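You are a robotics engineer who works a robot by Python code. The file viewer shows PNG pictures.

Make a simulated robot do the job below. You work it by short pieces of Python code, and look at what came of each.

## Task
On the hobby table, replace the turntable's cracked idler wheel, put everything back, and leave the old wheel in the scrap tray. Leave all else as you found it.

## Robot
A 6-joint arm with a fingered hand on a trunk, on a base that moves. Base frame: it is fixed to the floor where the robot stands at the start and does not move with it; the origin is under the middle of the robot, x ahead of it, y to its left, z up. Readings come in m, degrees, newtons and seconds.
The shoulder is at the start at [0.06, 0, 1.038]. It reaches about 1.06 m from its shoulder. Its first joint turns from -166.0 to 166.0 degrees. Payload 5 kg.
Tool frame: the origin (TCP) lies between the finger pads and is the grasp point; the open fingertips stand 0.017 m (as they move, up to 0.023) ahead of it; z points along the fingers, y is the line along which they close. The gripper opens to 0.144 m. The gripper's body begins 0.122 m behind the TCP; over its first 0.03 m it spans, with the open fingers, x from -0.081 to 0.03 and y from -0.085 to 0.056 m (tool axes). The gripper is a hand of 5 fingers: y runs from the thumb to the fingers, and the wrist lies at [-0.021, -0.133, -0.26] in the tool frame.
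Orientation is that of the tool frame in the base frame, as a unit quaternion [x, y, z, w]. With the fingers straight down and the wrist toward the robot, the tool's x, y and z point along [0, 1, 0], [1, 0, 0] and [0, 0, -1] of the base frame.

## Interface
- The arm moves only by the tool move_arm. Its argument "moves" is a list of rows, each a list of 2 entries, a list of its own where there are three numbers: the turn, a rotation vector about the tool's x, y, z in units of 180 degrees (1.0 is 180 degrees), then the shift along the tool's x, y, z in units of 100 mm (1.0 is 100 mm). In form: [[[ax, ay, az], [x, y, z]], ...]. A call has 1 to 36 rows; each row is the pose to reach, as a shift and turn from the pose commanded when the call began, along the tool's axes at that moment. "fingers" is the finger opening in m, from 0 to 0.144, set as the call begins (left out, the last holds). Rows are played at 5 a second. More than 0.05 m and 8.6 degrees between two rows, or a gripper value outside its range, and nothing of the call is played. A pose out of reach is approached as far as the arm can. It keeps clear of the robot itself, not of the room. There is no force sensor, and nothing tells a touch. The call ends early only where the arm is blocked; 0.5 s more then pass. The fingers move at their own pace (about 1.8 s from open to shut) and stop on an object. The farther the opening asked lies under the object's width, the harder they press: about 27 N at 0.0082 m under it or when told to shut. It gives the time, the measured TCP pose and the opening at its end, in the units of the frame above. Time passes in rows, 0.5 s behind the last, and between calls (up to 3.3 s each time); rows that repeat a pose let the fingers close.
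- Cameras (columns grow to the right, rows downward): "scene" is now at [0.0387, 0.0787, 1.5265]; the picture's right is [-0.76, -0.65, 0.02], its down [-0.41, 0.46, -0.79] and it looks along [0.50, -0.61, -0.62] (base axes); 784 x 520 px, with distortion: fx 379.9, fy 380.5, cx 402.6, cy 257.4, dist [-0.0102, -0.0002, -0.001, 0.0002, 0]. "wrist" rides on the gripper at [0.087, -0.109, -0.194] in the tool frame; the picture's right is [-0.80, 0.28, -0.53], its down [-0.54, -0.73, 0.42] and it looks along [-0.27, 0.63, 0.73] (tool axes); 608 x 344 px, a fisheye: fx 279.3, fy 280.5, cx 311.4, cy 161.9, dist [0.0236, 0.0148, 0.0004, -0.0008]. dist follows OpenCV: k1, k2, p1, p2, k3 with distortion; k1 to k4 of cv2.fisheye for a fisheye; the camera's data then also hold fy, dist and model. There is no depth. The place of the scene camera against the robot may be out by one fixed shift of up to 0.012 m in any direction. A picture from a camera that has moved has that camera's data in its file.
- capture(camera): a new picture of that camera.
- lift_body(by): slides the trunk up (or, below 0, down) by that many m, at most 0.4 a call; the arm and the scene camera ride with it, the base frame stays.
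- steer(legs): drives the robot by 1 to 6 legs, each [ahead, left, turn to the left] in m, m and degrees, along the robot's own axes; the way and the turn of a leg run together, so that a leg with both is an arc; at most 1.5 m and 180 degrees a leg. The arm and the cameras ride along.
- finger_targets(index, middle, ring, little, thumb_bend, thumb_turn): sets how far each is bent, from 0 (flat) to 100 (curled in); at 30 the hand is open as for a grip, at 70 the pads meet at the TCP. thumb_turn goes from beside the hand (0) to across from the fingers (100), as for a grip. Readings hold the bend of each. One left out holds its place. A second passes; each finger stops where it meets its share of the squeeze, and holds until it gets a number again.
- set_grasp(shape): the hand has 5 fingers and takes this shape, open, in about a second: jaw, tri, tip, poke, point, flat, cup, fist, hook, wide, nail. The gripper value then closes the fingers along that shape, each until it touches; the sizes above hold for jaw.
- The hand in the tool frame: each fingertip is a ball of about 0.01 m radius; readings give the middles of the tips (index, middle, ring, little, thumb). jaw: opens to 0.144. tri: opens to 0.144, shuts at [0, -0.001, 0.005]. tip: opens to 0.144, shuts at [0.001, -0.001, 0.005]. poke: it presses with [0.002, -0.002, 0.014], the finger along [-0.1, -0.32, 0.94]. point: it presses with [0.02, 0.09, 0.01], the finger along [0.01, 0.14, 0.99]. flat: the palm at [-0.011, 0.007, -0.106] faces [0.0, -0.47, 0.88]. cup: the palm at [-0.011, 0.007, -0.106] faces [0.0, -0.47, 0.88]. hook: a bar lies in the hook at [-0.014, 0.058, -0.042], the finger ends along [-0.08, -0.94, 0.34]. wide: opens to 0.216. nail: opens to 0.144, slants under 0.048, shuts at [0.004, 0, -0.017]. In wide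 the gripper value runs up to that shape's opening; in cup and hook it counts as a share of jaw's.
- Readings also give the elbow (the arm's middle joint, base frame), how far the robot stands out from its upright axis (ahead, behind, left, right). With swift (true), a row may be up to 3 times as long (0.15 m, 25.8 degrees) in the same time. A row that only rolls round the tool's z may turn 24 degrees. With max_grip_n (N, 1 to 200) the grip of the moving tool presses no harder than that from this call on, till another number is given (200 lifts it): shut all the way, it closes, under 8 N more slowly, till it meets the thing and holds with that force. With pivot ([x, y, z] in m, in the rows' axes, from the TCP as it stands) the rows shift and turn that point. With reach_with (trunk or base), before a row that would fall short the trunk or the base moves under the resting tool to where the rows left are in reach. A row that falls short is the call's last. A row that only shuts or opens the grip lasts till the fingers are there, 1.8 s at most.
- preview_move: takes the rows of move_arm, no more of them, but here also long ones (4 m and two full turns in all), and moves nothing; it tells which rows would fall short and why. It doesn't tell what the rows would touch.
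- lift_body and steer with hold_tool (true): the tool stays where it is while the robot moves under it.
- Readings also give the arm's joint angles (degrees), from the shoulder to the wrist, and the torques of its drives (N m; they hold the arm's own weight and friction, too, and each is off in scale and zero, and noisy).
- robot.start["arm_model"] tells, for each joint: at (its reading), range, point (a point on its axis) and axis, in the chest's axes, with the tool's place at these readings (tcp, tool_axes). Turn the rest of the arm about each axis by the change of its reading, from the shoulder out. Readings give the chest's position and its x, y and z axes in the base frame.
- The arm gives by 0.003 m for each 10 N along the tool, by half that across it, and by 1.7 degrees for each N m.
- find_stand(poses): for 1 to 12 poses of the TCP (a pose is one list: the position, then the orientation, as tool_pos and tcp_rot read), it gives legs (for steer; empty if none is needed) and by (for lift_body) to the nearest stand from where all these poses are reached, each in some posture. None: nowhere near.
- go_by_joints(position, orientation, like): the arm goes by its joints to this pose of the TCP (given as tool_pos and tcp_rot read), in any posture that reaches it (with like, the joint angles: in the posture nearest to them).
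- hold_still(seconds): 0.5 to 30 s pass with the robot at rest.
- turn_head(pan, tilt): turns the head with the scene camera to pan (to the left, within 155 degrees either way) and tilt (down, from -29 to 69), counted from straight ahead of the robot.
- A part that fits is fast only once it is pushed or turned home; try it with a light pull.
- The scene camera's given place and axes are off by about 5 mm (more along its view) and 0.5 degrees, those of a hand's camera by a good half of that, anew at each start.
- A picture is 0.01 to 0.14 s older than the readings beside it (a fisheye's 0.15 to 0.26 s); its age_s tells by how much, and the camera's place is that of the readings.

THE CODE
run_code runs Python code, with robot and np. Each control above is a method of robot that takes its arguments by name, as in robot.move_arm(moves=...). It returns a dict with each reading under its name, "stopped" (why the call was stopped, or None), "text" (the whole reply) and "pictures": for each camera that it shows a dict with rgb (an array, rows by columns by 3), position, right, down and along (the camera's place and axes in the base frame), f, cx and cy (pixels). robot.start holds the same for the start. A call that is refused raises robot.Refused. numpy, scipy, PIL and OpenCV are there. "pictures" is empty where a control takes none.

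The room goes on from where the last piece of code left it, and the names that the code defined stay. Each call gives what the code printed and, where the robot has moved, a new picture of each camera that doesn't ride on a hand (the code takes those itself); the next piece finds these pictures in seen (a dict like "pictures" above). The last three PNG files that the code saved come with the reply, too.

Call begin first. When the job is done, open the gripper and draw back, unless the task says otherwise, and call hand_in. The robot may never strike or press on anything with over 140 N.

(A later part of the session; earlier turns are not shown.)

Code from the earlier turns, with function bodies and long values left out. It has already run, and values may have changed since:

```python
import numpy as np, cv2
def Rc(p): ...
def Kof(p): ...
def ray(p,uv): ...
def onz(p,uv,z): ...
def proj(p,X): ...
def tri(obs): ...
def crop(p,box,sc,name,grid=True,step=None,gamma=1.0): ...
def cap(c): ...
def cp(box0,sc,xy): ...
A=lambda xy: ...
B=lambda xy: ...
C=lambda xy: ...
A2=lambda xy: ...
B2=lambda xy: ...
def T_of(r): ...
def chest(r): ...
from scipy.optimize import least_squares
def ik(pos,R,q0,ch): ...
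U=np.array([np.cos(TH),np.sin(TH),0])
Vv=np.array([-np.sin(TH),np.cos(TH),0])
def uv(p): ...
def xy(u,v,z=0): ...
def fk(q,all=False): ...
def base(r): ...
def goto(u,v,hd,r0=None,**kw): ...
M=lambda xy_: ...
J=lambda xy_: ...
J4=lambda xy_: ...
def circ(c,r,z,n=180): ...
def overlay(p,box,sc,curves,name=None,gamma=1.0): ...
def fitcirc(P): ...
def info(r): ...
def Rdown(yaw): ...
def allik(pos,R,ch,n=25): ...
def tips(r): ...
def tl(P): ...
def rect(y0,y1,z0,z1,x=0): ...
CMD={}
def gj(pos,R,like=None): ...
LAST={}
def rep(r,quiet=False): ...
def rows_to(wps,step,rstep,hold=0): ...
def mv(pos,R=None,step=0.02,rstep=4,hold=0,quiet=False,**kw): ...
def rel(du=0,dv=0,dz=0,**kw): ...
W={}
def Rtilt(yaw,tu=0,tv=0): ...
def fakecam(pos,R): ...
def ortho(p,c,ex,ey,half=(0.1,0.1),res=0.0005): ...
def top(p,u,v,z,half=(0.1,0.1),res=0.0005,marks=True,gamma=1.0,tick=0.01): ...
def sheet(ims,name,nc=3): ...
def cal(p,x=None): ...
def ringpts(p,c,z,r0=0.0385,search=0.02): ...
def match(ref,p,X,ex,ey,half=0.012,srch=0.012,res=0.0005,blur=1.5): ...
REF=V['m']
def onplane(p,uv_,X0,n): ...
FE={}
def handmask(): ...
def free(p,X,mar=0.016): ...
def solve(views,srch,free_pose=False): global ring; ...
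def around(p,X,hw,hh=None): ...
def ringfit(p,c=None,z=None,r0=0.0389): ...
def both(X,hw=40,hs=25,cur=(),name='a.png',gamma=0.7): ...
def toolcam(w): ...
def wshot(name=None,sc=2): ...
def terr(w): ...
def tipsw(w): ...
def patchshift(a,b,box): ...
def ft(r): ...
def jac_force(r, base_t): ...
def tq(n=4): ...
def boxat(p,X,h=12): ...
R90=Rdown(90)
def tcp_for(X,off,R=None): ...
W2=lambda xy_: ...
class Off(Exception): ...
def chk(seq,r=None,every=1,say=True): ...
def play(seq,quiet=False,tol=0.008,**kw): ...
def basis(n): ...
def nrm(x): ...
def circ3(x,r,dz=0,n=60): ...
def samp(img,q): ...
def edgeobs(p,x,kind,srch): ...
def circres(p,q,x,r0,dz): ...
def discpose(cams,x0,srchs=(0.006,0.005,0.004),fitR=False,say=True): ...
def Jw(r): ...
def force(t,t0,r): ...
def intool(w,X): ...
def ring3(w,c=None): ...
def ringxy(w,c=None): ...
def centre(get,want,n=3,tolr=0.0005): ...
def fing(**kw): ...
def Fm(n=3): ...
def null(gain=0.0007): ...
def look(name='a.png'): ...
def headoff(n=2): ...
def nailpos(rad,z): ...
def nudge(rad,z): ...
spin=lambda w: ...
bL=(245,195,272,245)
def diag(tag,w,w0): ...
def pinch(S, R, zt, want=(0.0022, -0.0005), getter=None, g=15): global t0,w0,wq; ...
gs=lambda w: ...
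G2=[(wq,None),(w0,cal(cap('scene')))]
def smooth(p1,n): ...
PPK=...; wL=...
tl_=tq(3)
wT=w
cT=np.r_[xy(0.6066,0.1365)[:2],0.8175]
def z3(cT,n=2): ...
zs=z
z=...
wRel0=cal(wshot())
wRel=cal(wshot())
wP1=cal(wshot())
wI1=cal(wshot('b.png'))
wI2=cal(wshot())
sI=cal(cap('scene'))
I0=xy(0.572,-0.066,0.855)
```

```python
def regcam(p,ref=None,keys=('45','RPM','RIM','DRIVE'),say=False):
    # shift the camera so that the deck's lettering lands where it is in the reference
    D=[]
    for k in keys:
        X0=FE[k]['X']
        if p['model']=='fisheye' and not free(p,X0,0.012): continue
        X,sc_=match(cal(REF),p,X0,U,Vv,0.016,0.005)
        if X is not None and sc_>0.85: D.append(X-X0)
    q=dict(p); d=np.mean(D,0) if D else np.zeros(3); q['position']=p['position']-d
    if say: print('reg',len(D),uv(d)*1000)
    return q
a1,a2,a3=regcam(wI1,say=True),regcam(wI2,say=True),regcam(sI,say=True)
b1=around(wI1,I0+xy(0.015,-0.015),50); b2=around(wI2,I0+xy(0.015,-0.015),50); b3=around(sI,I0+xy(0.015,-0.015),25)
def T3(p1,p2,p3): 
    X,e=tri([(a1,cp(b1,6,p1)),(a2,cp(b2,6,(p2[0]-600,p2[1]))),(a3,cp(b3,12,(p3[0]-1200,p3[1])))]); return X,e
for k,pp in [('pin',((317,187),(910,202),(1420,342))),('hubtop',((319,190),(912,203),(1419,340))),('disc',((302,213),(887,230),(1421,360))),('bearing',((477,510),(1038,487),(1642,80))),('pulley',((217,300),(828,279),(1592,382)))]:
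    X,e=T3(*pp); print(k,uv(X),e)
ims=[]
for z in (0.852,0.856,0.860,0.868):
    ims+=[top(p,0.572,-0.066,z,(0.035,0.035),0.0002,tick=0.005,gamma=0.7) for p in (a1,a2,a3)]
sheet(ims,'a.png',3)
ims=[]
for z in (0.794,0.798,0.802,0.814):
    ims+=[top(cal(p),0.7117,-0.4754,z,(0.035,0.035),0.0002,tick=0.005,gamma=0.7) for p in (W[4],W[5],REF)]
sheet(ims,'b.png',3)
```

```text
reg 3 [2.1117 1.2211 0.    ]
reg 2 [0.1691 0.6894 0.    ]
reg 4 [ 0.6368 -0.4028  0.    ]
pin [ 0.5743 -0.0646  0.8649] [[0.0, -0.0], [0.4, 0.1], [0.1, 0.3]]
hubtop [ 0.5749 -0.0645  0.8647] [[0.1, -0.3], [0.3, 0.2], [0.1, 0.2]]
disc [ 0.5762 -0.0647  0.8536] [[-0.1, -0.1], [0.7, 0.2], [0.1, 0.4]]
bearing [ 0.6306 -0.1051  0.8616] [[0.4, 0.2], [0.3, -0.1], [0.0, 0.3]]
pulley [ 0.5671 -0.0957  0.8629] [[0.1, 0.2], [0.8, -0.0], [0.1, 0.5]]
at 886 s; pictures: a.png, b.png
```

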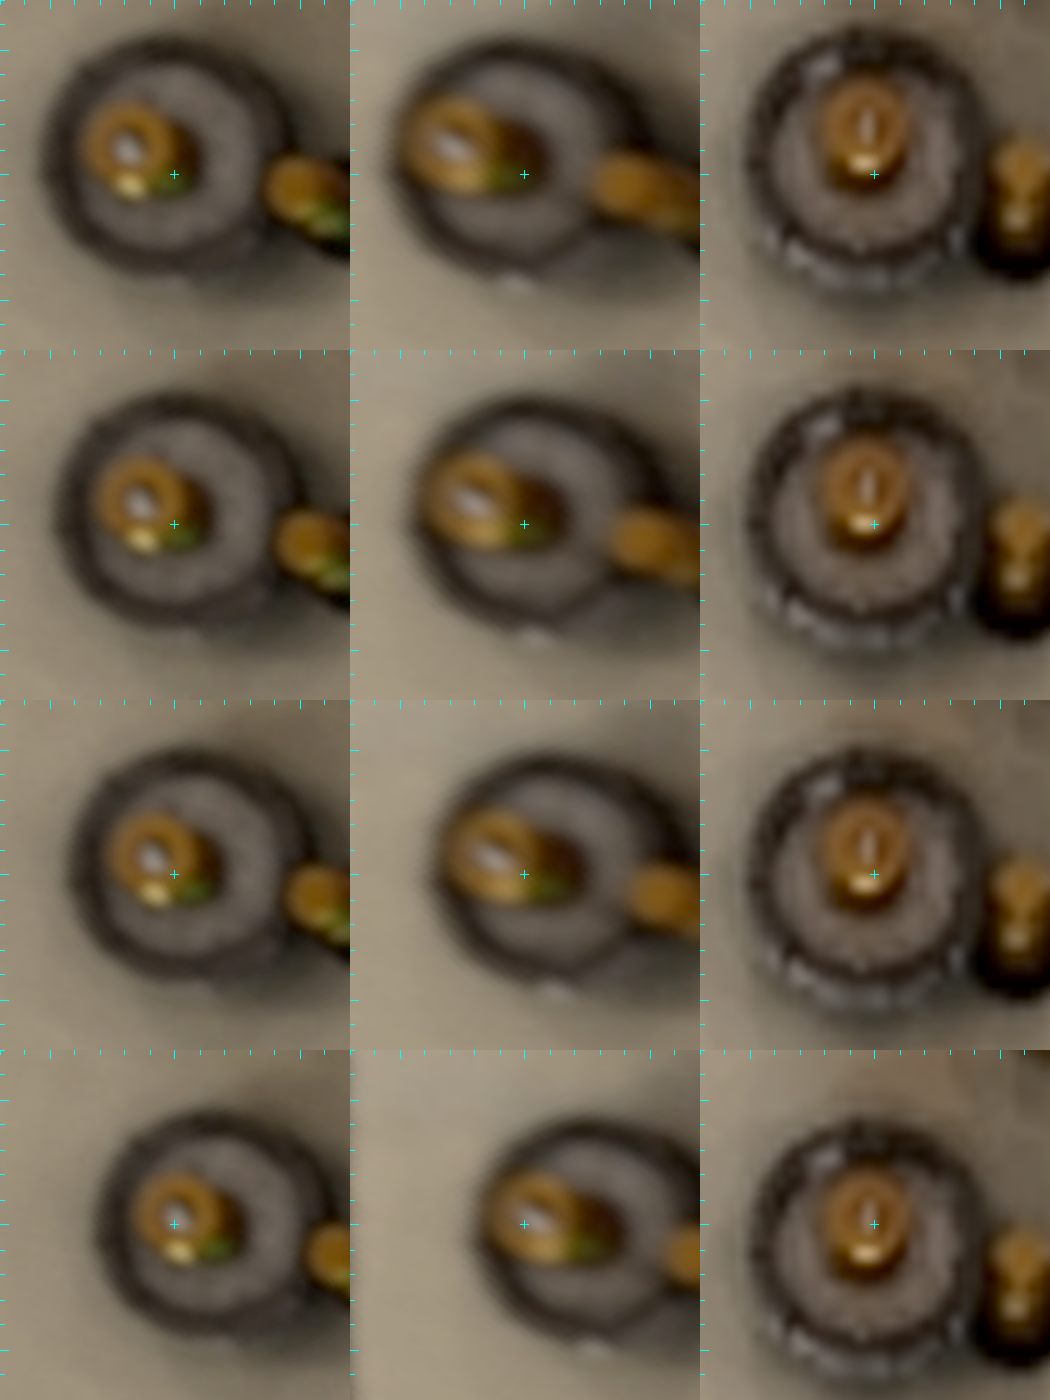

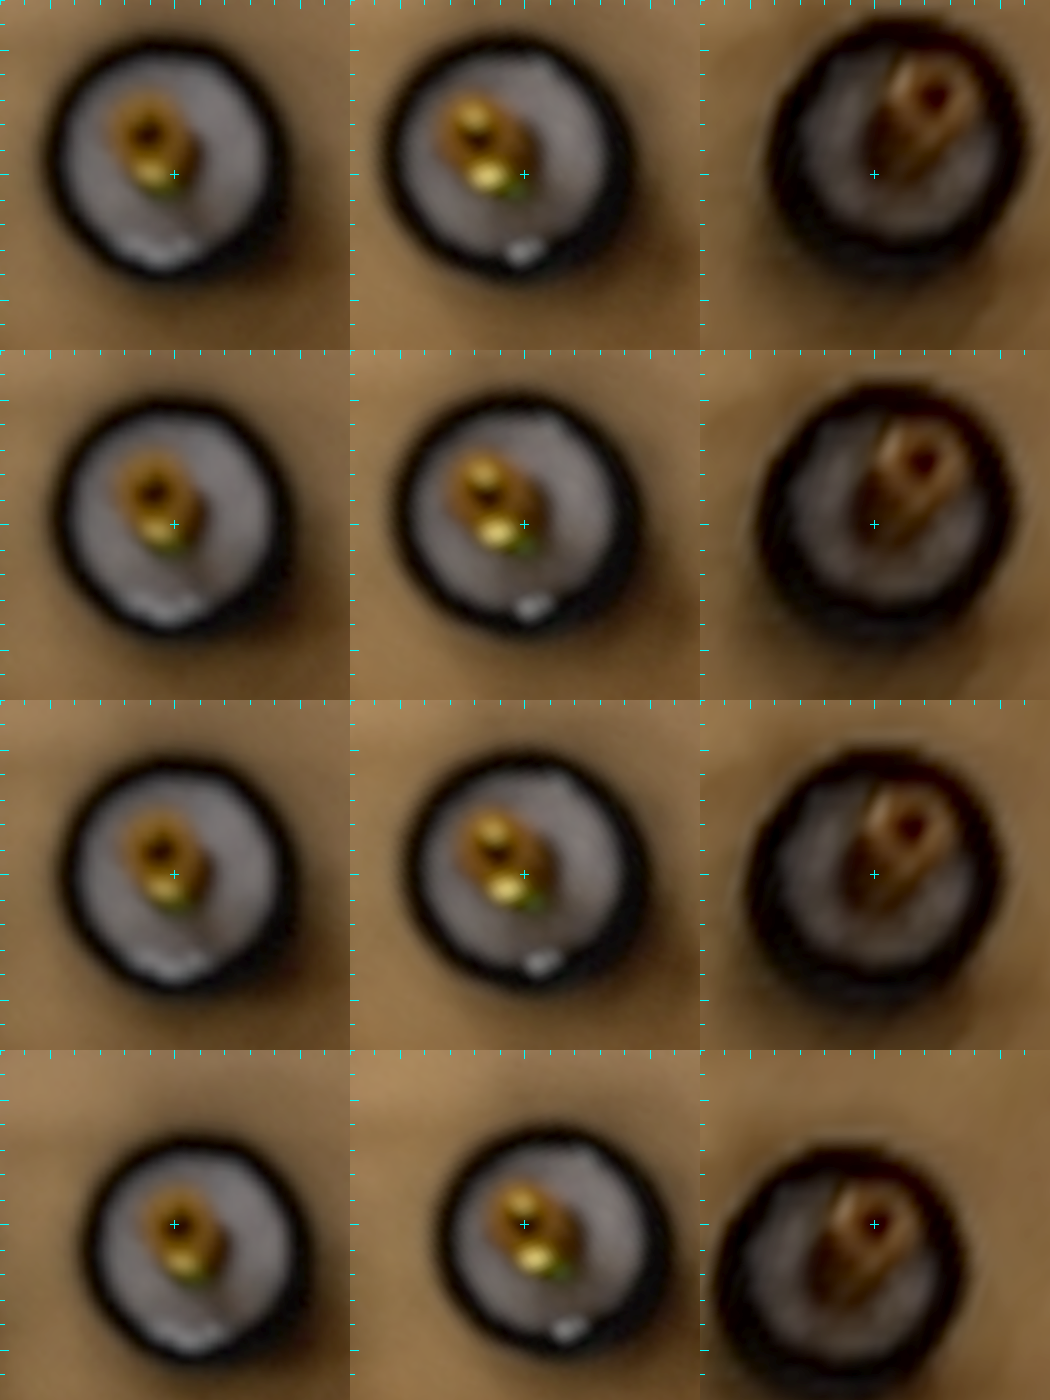

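```python
IDL=xy(0.5748,-0.0646,0.8535); NEW=xy(0.7117,-0.4754,0.802); PUL=xy(0.5671,-0.0957,0.863)
ch=chest(LAST['r'])
for yaw in (115,120,125,30):
    print(yaw,allik(np.r_[IDL[:2],0.856],Rdown(yaw),ch,10))
for yaw in (20,30,40):
    print(yaw,allik(np.r_[NEW[:2],0.806],Rdown(yaw),ch,10))
R120=Rdown(120); WO=np.array([0.0,0.0015,0])
r=mv(xy(0.59,-0.10,0.96),R90,quiet=True)
r=robot.set_grasp(shape='tri')
pi_=tcp_for(IDL,WO,R120)
r=mv(np.r_[pi_[:2],0.93],R120,fingers=0.056,hold=2,max_grip_n=8); r=mv(np.r_[pi_[:2],0.885],step=0.008,hold=2); print(ft(r))
def tipcyl(w):
    T=tipsw(w); return [circ(T[i],rr,0.852,24) for i,rr in ((0,0.009),(1,0.009),(4,0.012))]
w=cal(wshot()); w,s_=both(IDL+[0,0,0.01],60,36,[circ(IDL,0.024,0.8535,40)]+tipcyl(w))
```

```text
115 [[-9, 28, 0, 124, 32, 60, -160], [-9, 28, 0, 124, -116, -60, 52]]
120 [[-10, 29, 0, 122, 28, 63, -162], [-10, 29, 0, 122, -118, -63, 52]]
125 [[-11, 30, 0, 120, -121, -65, 52], [-11, 30, 0, 120, 24, 65, -164]]
30 []
20 [[39, 38, 0, 115, 72, 36, -142], [39, 38, 0, 115, -90, -36, 57]]
30 [[40, 40, 0, 110, 59, 43, -142], [40, 41, 0, 110, -99, -43, 61]]
40 [[40, 43, 0, 106, 48, 50, -143], [40, 43, 0, 106, -106, -50, 63]]
t 890.4 uv [ 0.5773 -0.0658  0.929 ] err mm [ 1.7  0.1 -1. ] deg [-0.06 -0.15 -0.26] w 0.0564 stop None q [-9.9, 18.9, 0.0, 121.8, 20.6, 71.3, -156.7]
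t 892.1 uv [ 0.5763 -0.0667  0.8851] err mm [ 0.7 -0.8  0.1] deg [-0.06 -0.15 -0.26] w 0.0564 stop None q [-9.7, 24.5, 0.0, 122.1, 24.6, 66.1, -159.6]
[[12.0, 37.6, 5.7], [-12.5, 38.1, 5.5], [-0.5, -39.4, 4.5]]
at 892 s; pictures: scene, a.png
```

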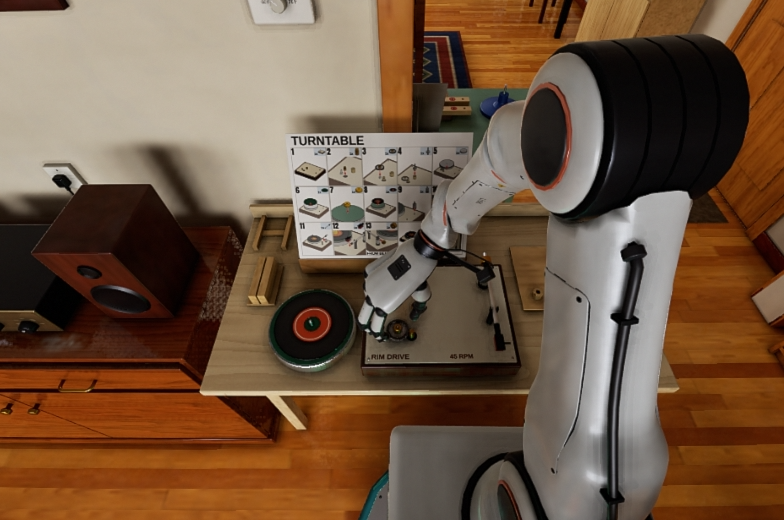

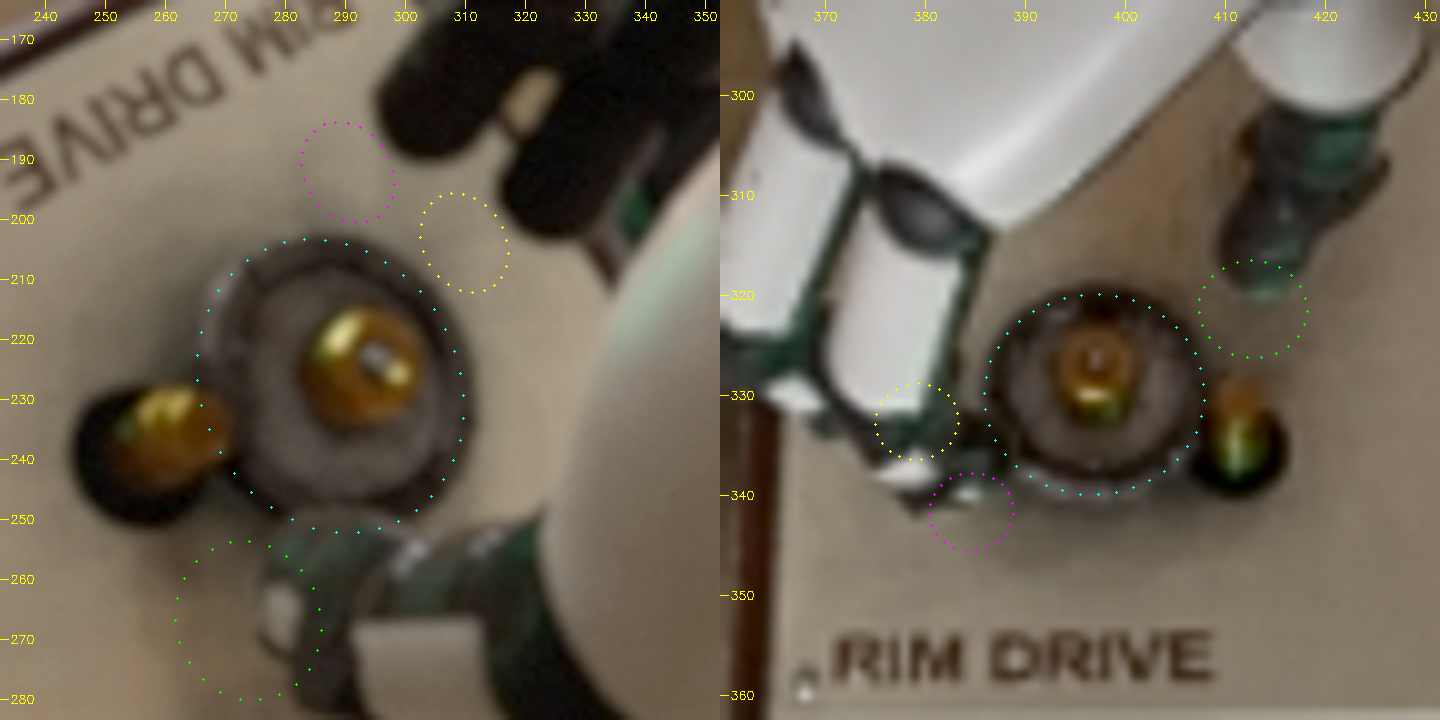

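```python
r=mv(np.r_[pi_[:2],0.864],step=0.004,hold=1,quiet=True); t0=tq(3)
r=mv(np.r_[pi_[:2],0.8575],step=0.002,hold=1,quiet=True); print(Fm(2),ft(r)); wq=cal(wshot())
r=mv(CMD['p'],hold=8,fingers=0.0,max_grip_n=8,quiet=True); w0=cal(wshot()); print(r['width'],ft(r),Fm(2))
GI=[(wq,None),(w0,cal(cap('scene')))]; bW=(288,205,322,238)
ims=[overlay(w0,(250,170,350,270),4,[],gamma=0.7)]
for z in (0.861,0.866,0.872,0.879,0.886,0.895):
    r=mv(np.r_[pi_[:2],z],step=0.002,hold=1,quiet=True); w=cal(wshot()); GI.append((w,cal(cap('scene')))); F=force(r['joint torques'],t0,r)
    sh=patchshift(w0,w,bW); print(z,uv(w['tool'][0]),r['width'],F.round(1),sh); ims.append(overlay(w,(250,170,350,270),4,[],gamma=0.7))
    if F[2]<-9 or r['width']<0.03: break
sheet(ims,'a.png',4)
```

```text
[-0.145   0.5067 -0.6218] [[12.0, 37.6, 5.7], [-12.5, 38.1, 5.5], [-0.5, -39.4, 4.5]]
0.0443 [[12.3, 31.2, 5.5], [-13.1, 31.2, 4.7], [0.9, -32.4, 4.5]] [-0.8387  0.5256  0.1814]
0.861 [ 0.5768 -0.0653  0.8614] 0.0443 [ 0.1  0.2 -0.4] [0.32 0.67]
0.866 [ 0.576  -0.0644  0.8646] 0.044 [-0.8  0.9 -0.2] [ 0.54 -0.36]
0.872 [ 0.577  -0.0657  0.8718] 0.044 [-0.5 -0.3 -0.7] [ 0.38 -0.42]
0.879 [ 0.5764 -0.0643  0.8781] 0.0436 [-0.7  0.3 -1.1] [-0.32  0.4 ]
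0.886 [ 0.5773 -0.0658  0.8865] 0.0437 [ 0.2 -0.   0.2] [0.54 0.07]
0.895 [ 0.5764 -0.0657  0.8951] 0.0437 [-0.1 -0.3  0.5] [ 0.58 -0.08]
at 908 s; pictures: scene, a.png
```

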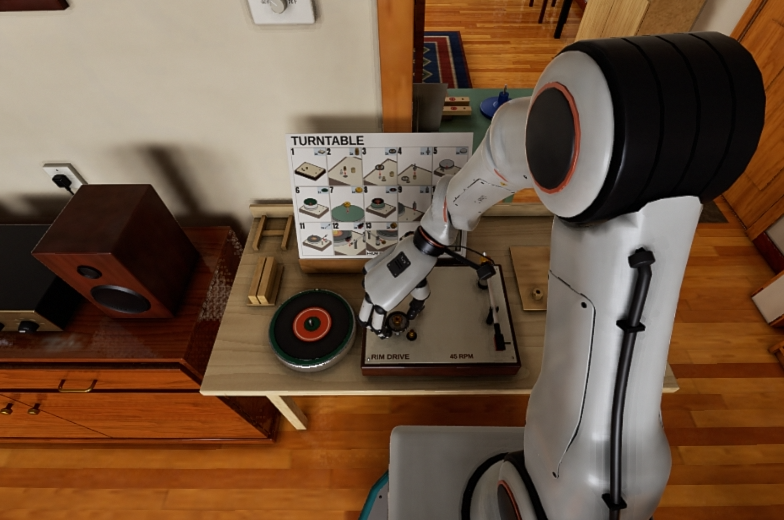

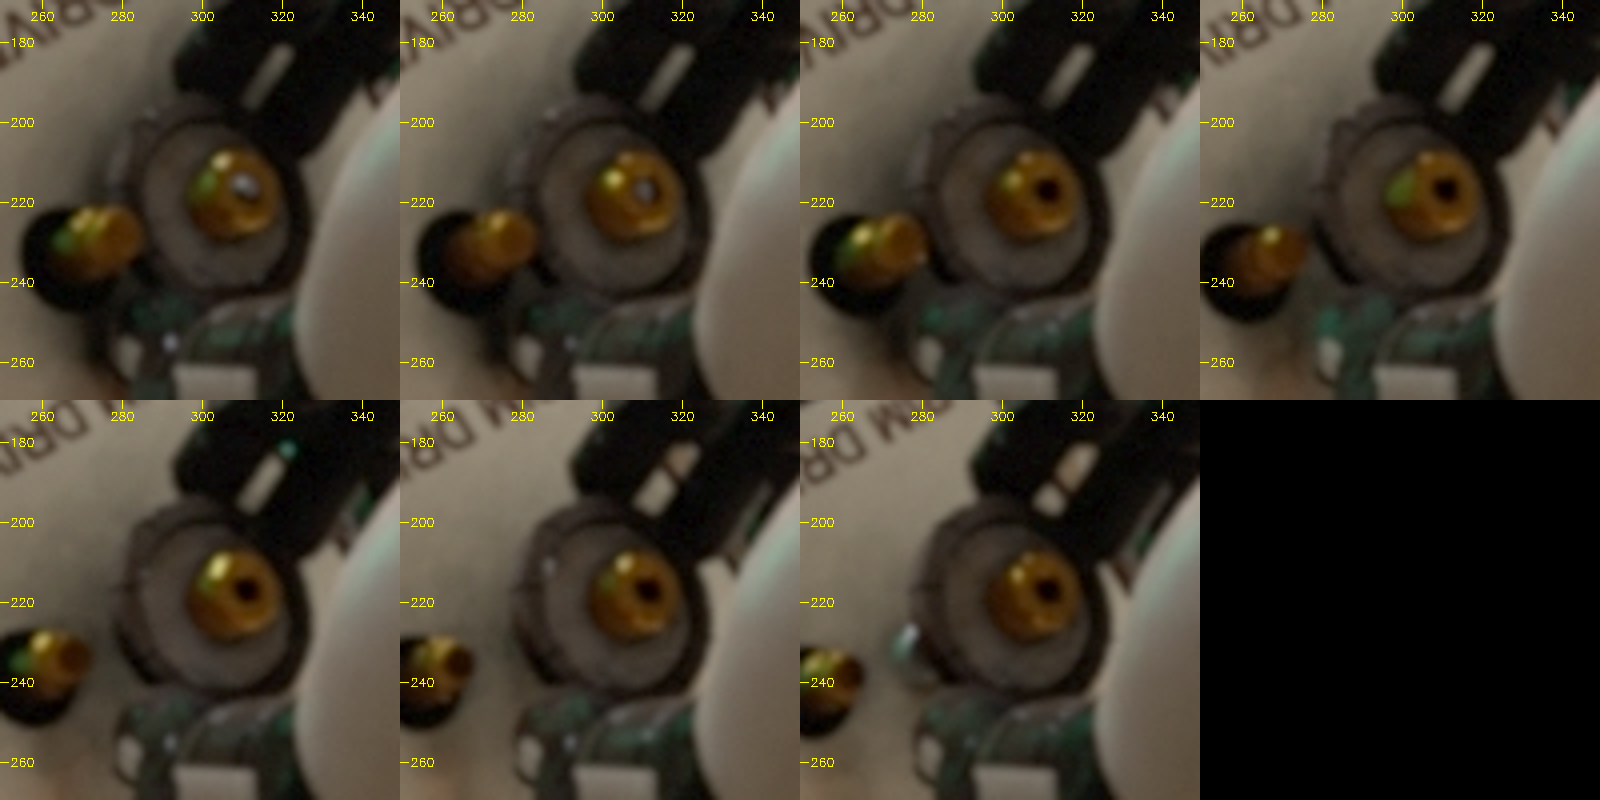

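```python
R40=Rdown(40); OLDP=xy(0.735,-0.595,0.802); po=tcp_for(OLDP,WO,R40)
seq=rows_to([(np.r_[pi_[:2],0.96],R120),(xy(0.62,-0.20,0.97),R90),(xy(0.70,-0.45,0.96),Rdown(55)),(np.r_[po[:2],0.90],R40),(np.r_[po[:2],0.83],R40)],0.014,3.5,1)
r=play(seq); wq=cal(wshot('b.png')); t0=tq(3); sPost=cal(cap('scene'))
for z in (0.815,0.811,0.809,0.807,0.8055,0.804):
    r=mv(np.r_[po[:2],z],step=0.003,quiet=True); w=cal(wshot()); F=Fm(2); print(z,F.round(1),patchshift(wq,w,bW),r['width'])
    if F[2]>1.5: break
a=overlay(w,(250,170,350,270),7,[],gamma=0.7); b=crop(sPost,(380,295,430,345),14,None,gamma=0.7); sheet([a,b],'a.png',2)
```

```text
t 920.4 uv [ 0.7345 -0.5971  0.8298] err mm [ 0.6 -1.1 -0.2] deg [-0.14 -0.08  0.26] w 0.0422 stop None q [47.2, 50.9, 0.0, 84.3, 30.9, 63.3, -136.9]
0.815 [ 0.4 -0.1 -0.1] [-0.01 -0.07] 0.0422
0.811 [ 0.2 -0.  -0.3] [0.1  0.01] 0.0422
0.809 [ 0.4 -0.1 -0.2] [-0.08  0.22] 0.0403
0.807 [ 0.4 -0.2 -0.4] [0.08 0.15] 0.0403
0.8055 [ 0.3 -0.  -0.1] [0.41 0.14] 0.0404
0.804 [ 0.2 -0.1  2.7] [ 0.39 -0.39] 0.0414
at 935 s; pictures: scene, b.png, a.png
```

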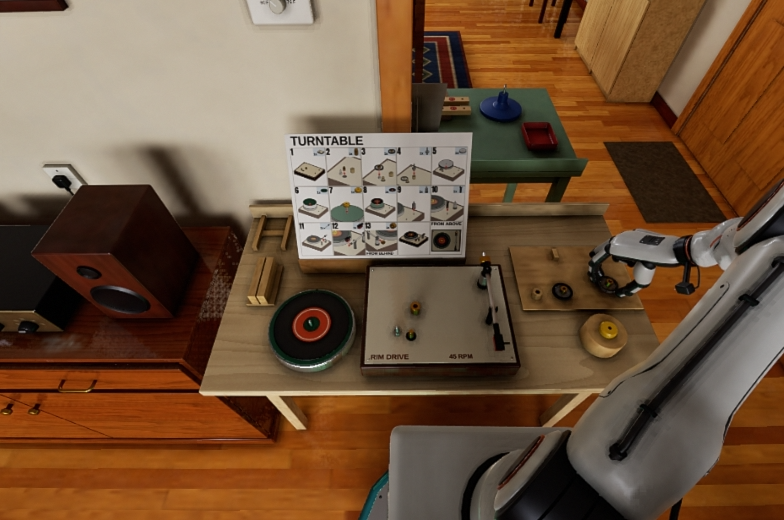

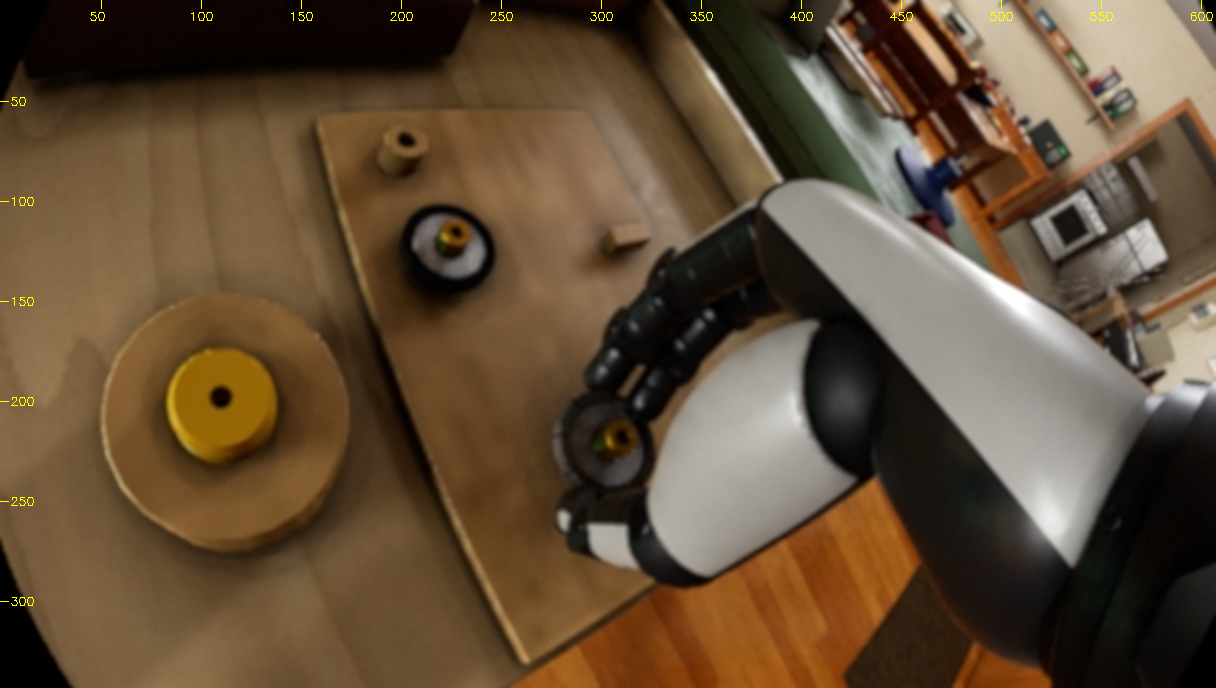

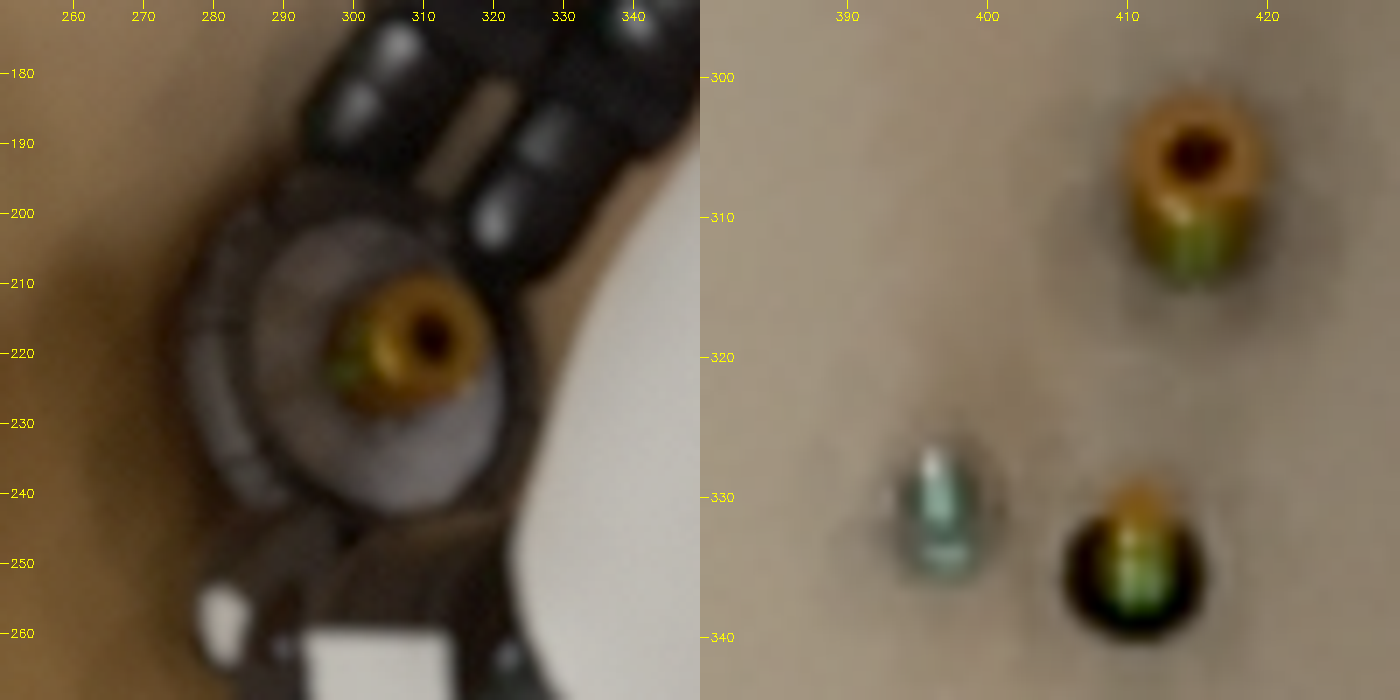

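```python
r=mv(np.r_[po[:2],0.8052],step=0.002,quiet=True); wa=cal(wshot())
r=mv(CMD['p'],hold=6,fingers=0.058,quiet=True); wb=cal(wshot()); print(patchshift(wa,wb,bW))
r=mv(np.r_[po[:2],0.87],step=0.008,quiet=True); wc=cal(wshot())
R30=Rdown(30); pw_=tcp_for(NEW,WO,R30)
r=mv(np.r_[pw_[:2],0.87],R30,fingers=0.056,quiet=True); r=mv(np.r_[pw_[:2],0.835],step=0.008,hold=2)
def tipcyl(w,z=0.80):
    T=tipsw(w); return [circ(T[i],rr,z,24) for i,rr in ((0,0.009),(1,0.009),(4,0.012))]
w=cal(wshot()); w,s_=both(NEW+[0,0,0.01],72,45,[circ(NEW,0.024,0.802,40)]+tipcyl(w))
sheet([overlay(p,(250,170,350,270),5,[],gamma=0.7) for p in (wa,wb,wc)],'b.png')
```

```text
[-4.94  1.7 ]
t 943.5 uv [ 0.711  -0.4768  0.8351] err mm [ 0.6 -0.6  0.1] deg [-0.11  0.04  0.07] w 0.0575 stop None q [39.7, 36.4, 0.0, 111.5, 54.9, 44.2, -137.6]
at 944 s; pictures: scene, a.png, b.png
```

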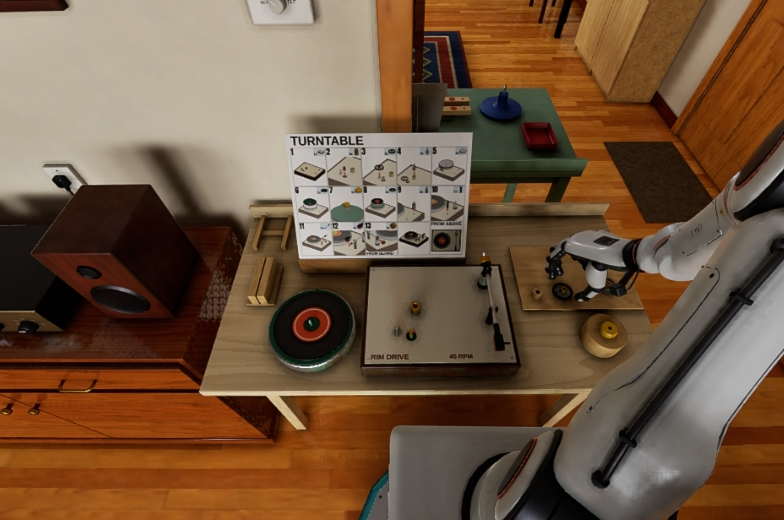

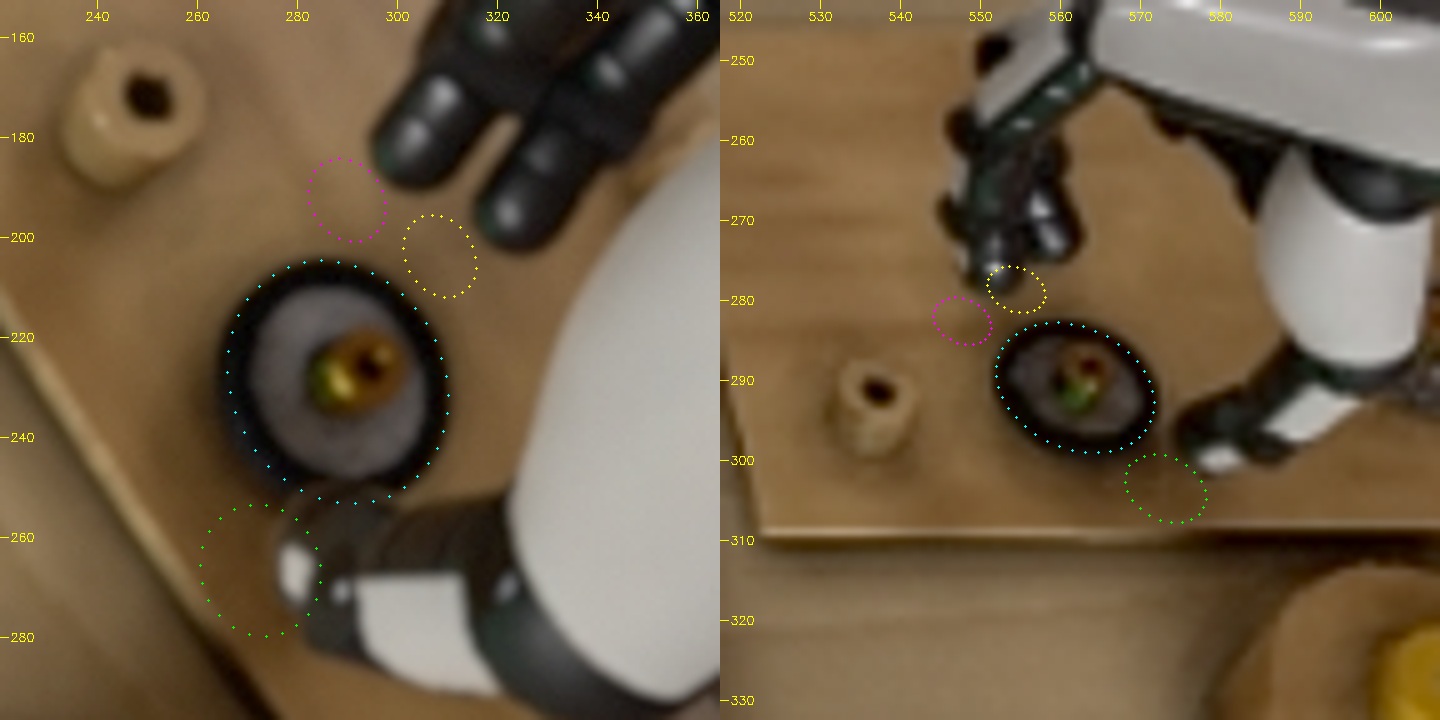

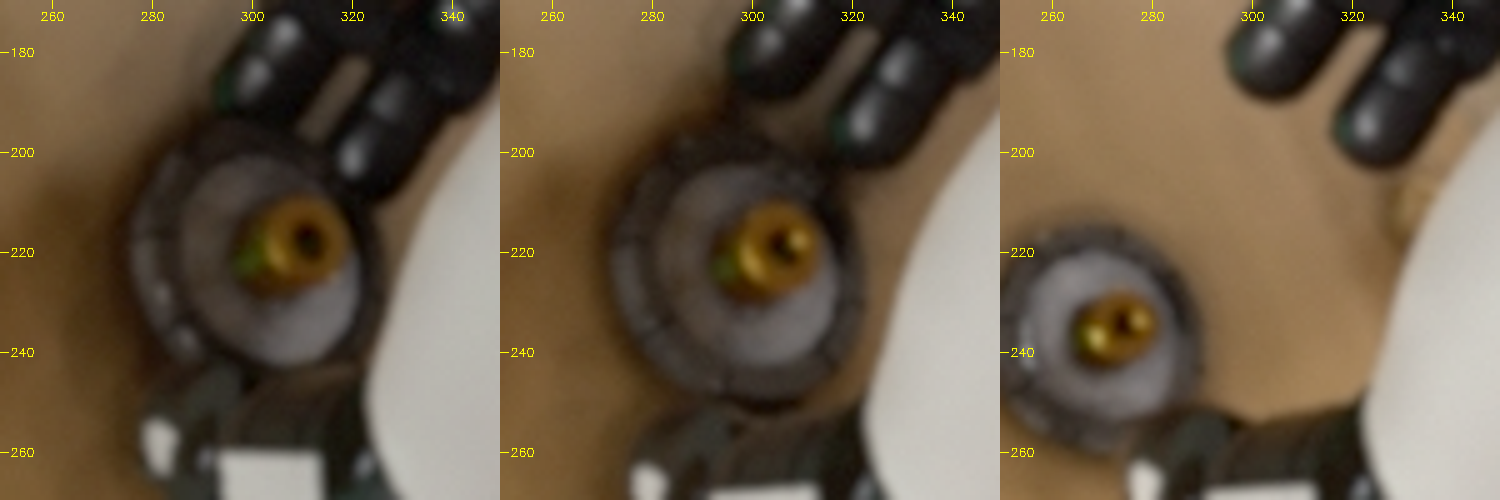

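```python
wOld=wc
r=mv(np.r_[pw_[:2],0.813],step=0.004,hold=1,quiet=True); t0=tq(3)
r=mv(np.r_[pw_[:2],0.8065],step=0.002,hold=1,quiet=True); print(Fm(2),ft(r)); wq=cal(wshot())
r=mv(CMD['p'],hold=8,fingers=0.0,max_grip_n=8,quiet=True); wn0=cal(wshot()); print(r['width'],ft(r),Fm(2))
ims=[overlay(p,(250,170,350,270),4,[],gamma=0.7) for p in (GI[1][0],wq,wn0)]
for z in (0.812,0.822,0.84,0.87):
    r=mv(np.r_[pw_[:2],z],step=0.003,hold=1,quiet=True); w=cal(wshot()); F=force(r['joint torques'],t0,r)
    print(z,r['width'],F.round(1),patchshift(wn0,w,bW)); ims.append(overlay(w,(250,170,350,270),4,[],gamma=0.7))
    if F[2]<-9 or r['width']<0.03: break
ims.append(overlay(GI[-1][0],(250,170,350,270),4,[],gamma=0.7))
sheet(ims,'a.png',4)
```

```text
[ 0.4699 -0.0039 -0.6661] [[11.7, 38.4, 5.1], [-11.9, 39.0, 5.4], [0.0, -38.9, 3.5]]
0.042 [[12.1, 28.3, 6.7], [-11.7, 29.9, 4.9], [0.3, -34.3, 4.3]] [0.1933 0.0094 1.1492]
0.812 0.0419 [-0.3  0.2  0.4] [-0.18  0.11]
0.822 0.0411 [-0.1 -0.1  0.3] [0.08 0.2 ]
0.84 0.0411 [-0.6 -0.3  1.1] [-0.05  0.  ]
0.87 0.0411 [-1.4 -0.1  1.2] [-0.03  0.02]
at 959 s; pictures: scene, a.png
```

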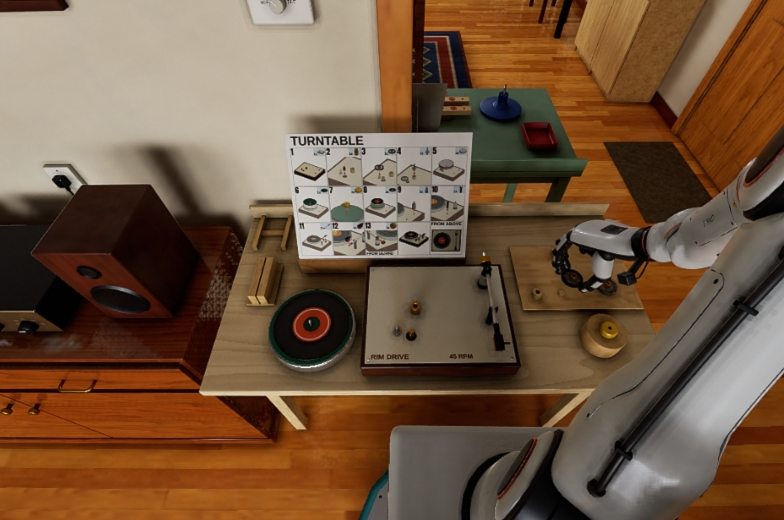

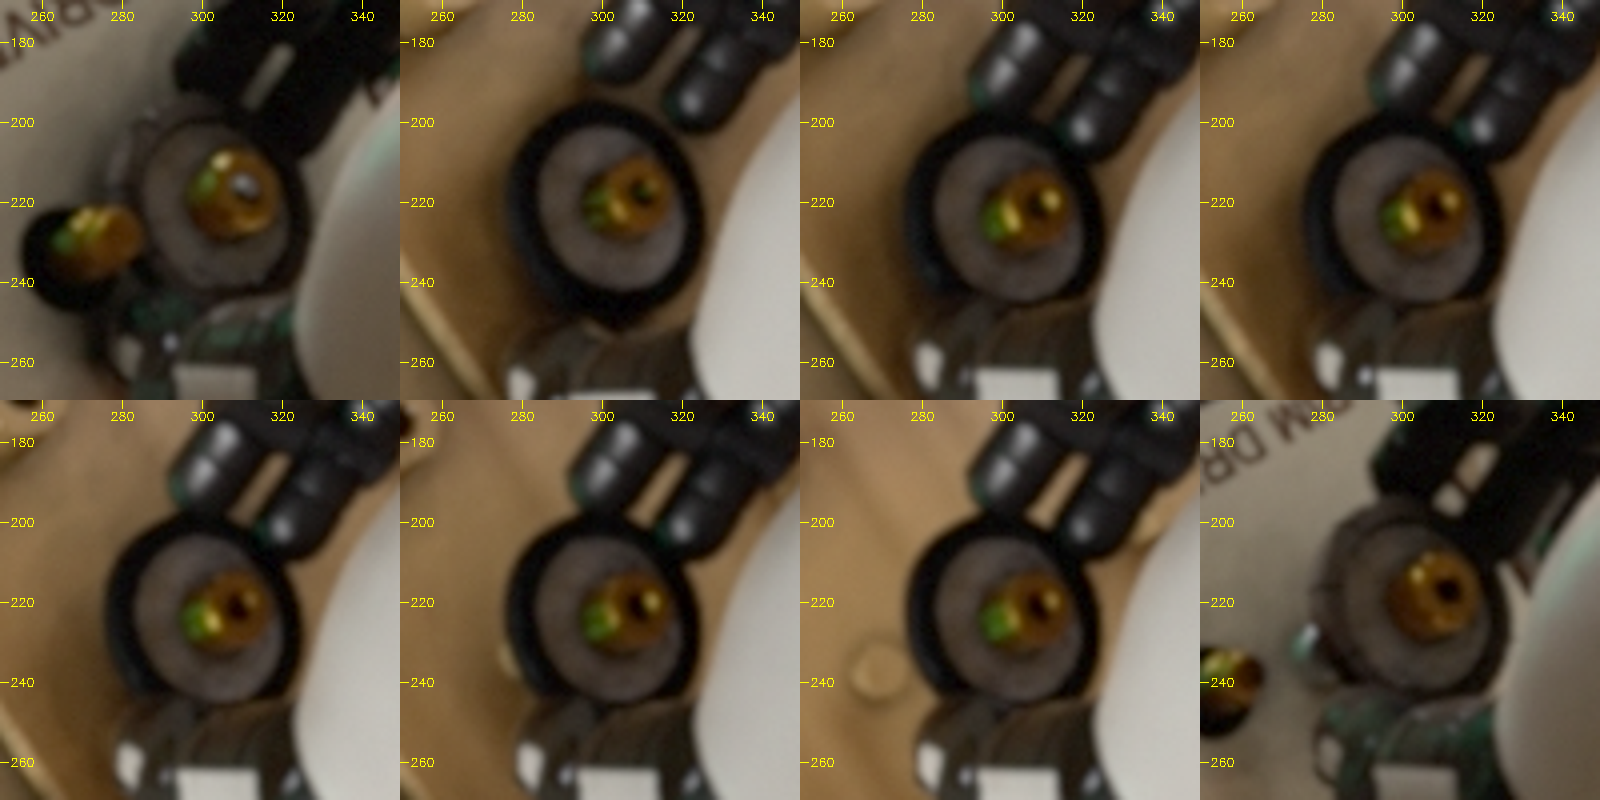

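```python
seq=rows_to([(np.r_[pw_[:2],0.93],R30),(xy(0.70,-0.42,0.96),Rdown(55)),(xy(0.62,-0.20,0.97),R90),(np.r_[pi_[:2],0.94],R120)],0.014,3.5,2)
r=play(seq); wPo=cal(wshot()); 
r=mv(np.r_[pi_[:2],0.895],step=0.006,hold=2); wN=cal(wshot()); sN=cal(cap('scene'))
def discedge(p,X,r0=0.0185,sr=0.004):
    g=cv2.GaussianBlur(p['rgb'].astype(np.float32),(0,0),0.5)[...,2]; X=np.array(X,float)
    for it in range(4):
        t=np.linspace(-sr,sr,41); Q=np.stack([proj(p,circ(X,r0+d,X[2],49)[:-1]) for d in t],1); P=[]
        for q in Q:
            v=samp(g,q); d=-np.gradient(v); i=d.argmax()
            if 3<i<37 and v[:i].max()-v[i:].min()>7:
                ww=np.clip(d-0.5*d[i],0,None); ww[np.abs(np.arange(41)-i)>10]=0; P.append(ww@q/ww.sum())
        P=np.array(P); Y=onz(p,P,X[2])
        s_=least_squares(lambda x:np.linalg.norm(Y[:,:2]-x[:2],axis=1)-x[2],np.r_[X[:2],r0],loss='cauchy',f_scale=0.0003,x_scale=0.001)
        X[:2]=s_.x[:2]; r0=s_.x[2]; sr=0.003
    return X,r0,P,np.median(np.abs(s_.fun))
def wheel3(w,s_,X0,say=True):
    w=regcam(w); s_=regcam(s_); X=np.array(X0,float)
    for i in range(2):
        a=discedge(w,X); b=discedge(s_,X); X,e=tri([(w,proj(w,a[0])),(s_,proj(s_,b[0]))])
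    if say: print('wheel',uv(X),'r',round(a[1],4),round(b[1],4),len(a[2]),len(b[2]),round(a[3]*1000,2),round(b[3]*1000,2),e)
    return X,w,s_
for g,gs_ in GI[1:]: X,ww,ss=wheel3(g,gs_,np.r_[IDL[:2],g['cmd'][0][2]-0.004])
Xn,wr,sr_=wheel3(wN,sN,np.r_[IDL[:2]+xy(0,-0.002)[:2],0.890])
ims=[overlay(p,around(p,X,h),560//(2*h),[circ(Y,0.0185,Y[2],30)],gamma=0.6) for Y,pp in ((X,(ww,ss)),(Xn,(wr,sr_))) for p,h in zip(pp,(56,28))]
sheet(ims,'a.png',2)
p=regcam(wPo); overlay(p,around(p,IDL,45),10,[np.array([np.r_[IDL[:2],z] for z in (0.839,0.845,0.865)])],'b.png',gamma=0.7)
```

```text
t 969.3 uv [ 0.5766 -0.0679  0.9408] err mm [ 1.1 -2.   0.8] deg [ 0.06  0.15 -0.14] w 0.0415 stop None q [-9.6, 17.5, 0.0, 121.8, 19.6, 72.9, -156.5]
t 971.4 uv [ 0.5759 -0.0666  0.8965] err mm [ 0.4 -0.7  1.5] deg [ 0.21  0.09 -0.14] w 0.0412 stop None q [-9.5, 23.2, 0.0, 122.1, 23.8, 67.5, -159.3]
wheel [ 0.5758 -0.0647  0.8538] r 0.0183 0.018 38 31 0.15 0.26 [[-0.4, -0.2], [-0.1, -0.2]]
wheel [ 0.5758 -0.0647  0.8562] r 0.0184 0.0182 42 39 0.25 0.42 [[-0.2, -0.1], [-0.0, -0.1]]
wheel [ 0.5759 -0.0645  0.8599] r 0.0184 0.0183 41 40 0.24 0.27 [[0.2, 0.1], [0.1, 0.1]]
wheel [ 0.5758 -0.064   0.8666] r 0.0184 0.0179 36 39 0.22 0.35 [[-0.1, -0.0], [-0.0, 0.0]]
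wheel [ 0.5763 -0.0641  0.8734] r 0.0185 0.0181 43 35 0.3 0.32 [[-0.1, -0.0], [-0.0, -0.1]]
wheel [ 0.5763 -0.0642  0.8821] r 0.0183 0.018 37 37 0.19 0.42 [[-0.1, -0.0], [-0.0, -0.1]]
wheel [ 0.5754 -0.065   0.8907] r 0.0183 0.0185 35 38 0.19 0.3 [[-0.1, -0.0], [-0.0, -0.1]]
wheel [ 0.5773 -0.0667  0.8871] r 0.0184 0.0181 46 41 0.2 0.22 [[0.4, 0.2], [0.1, 0.2]]
at 971 s; pictures: scene, a.png, b.png
```

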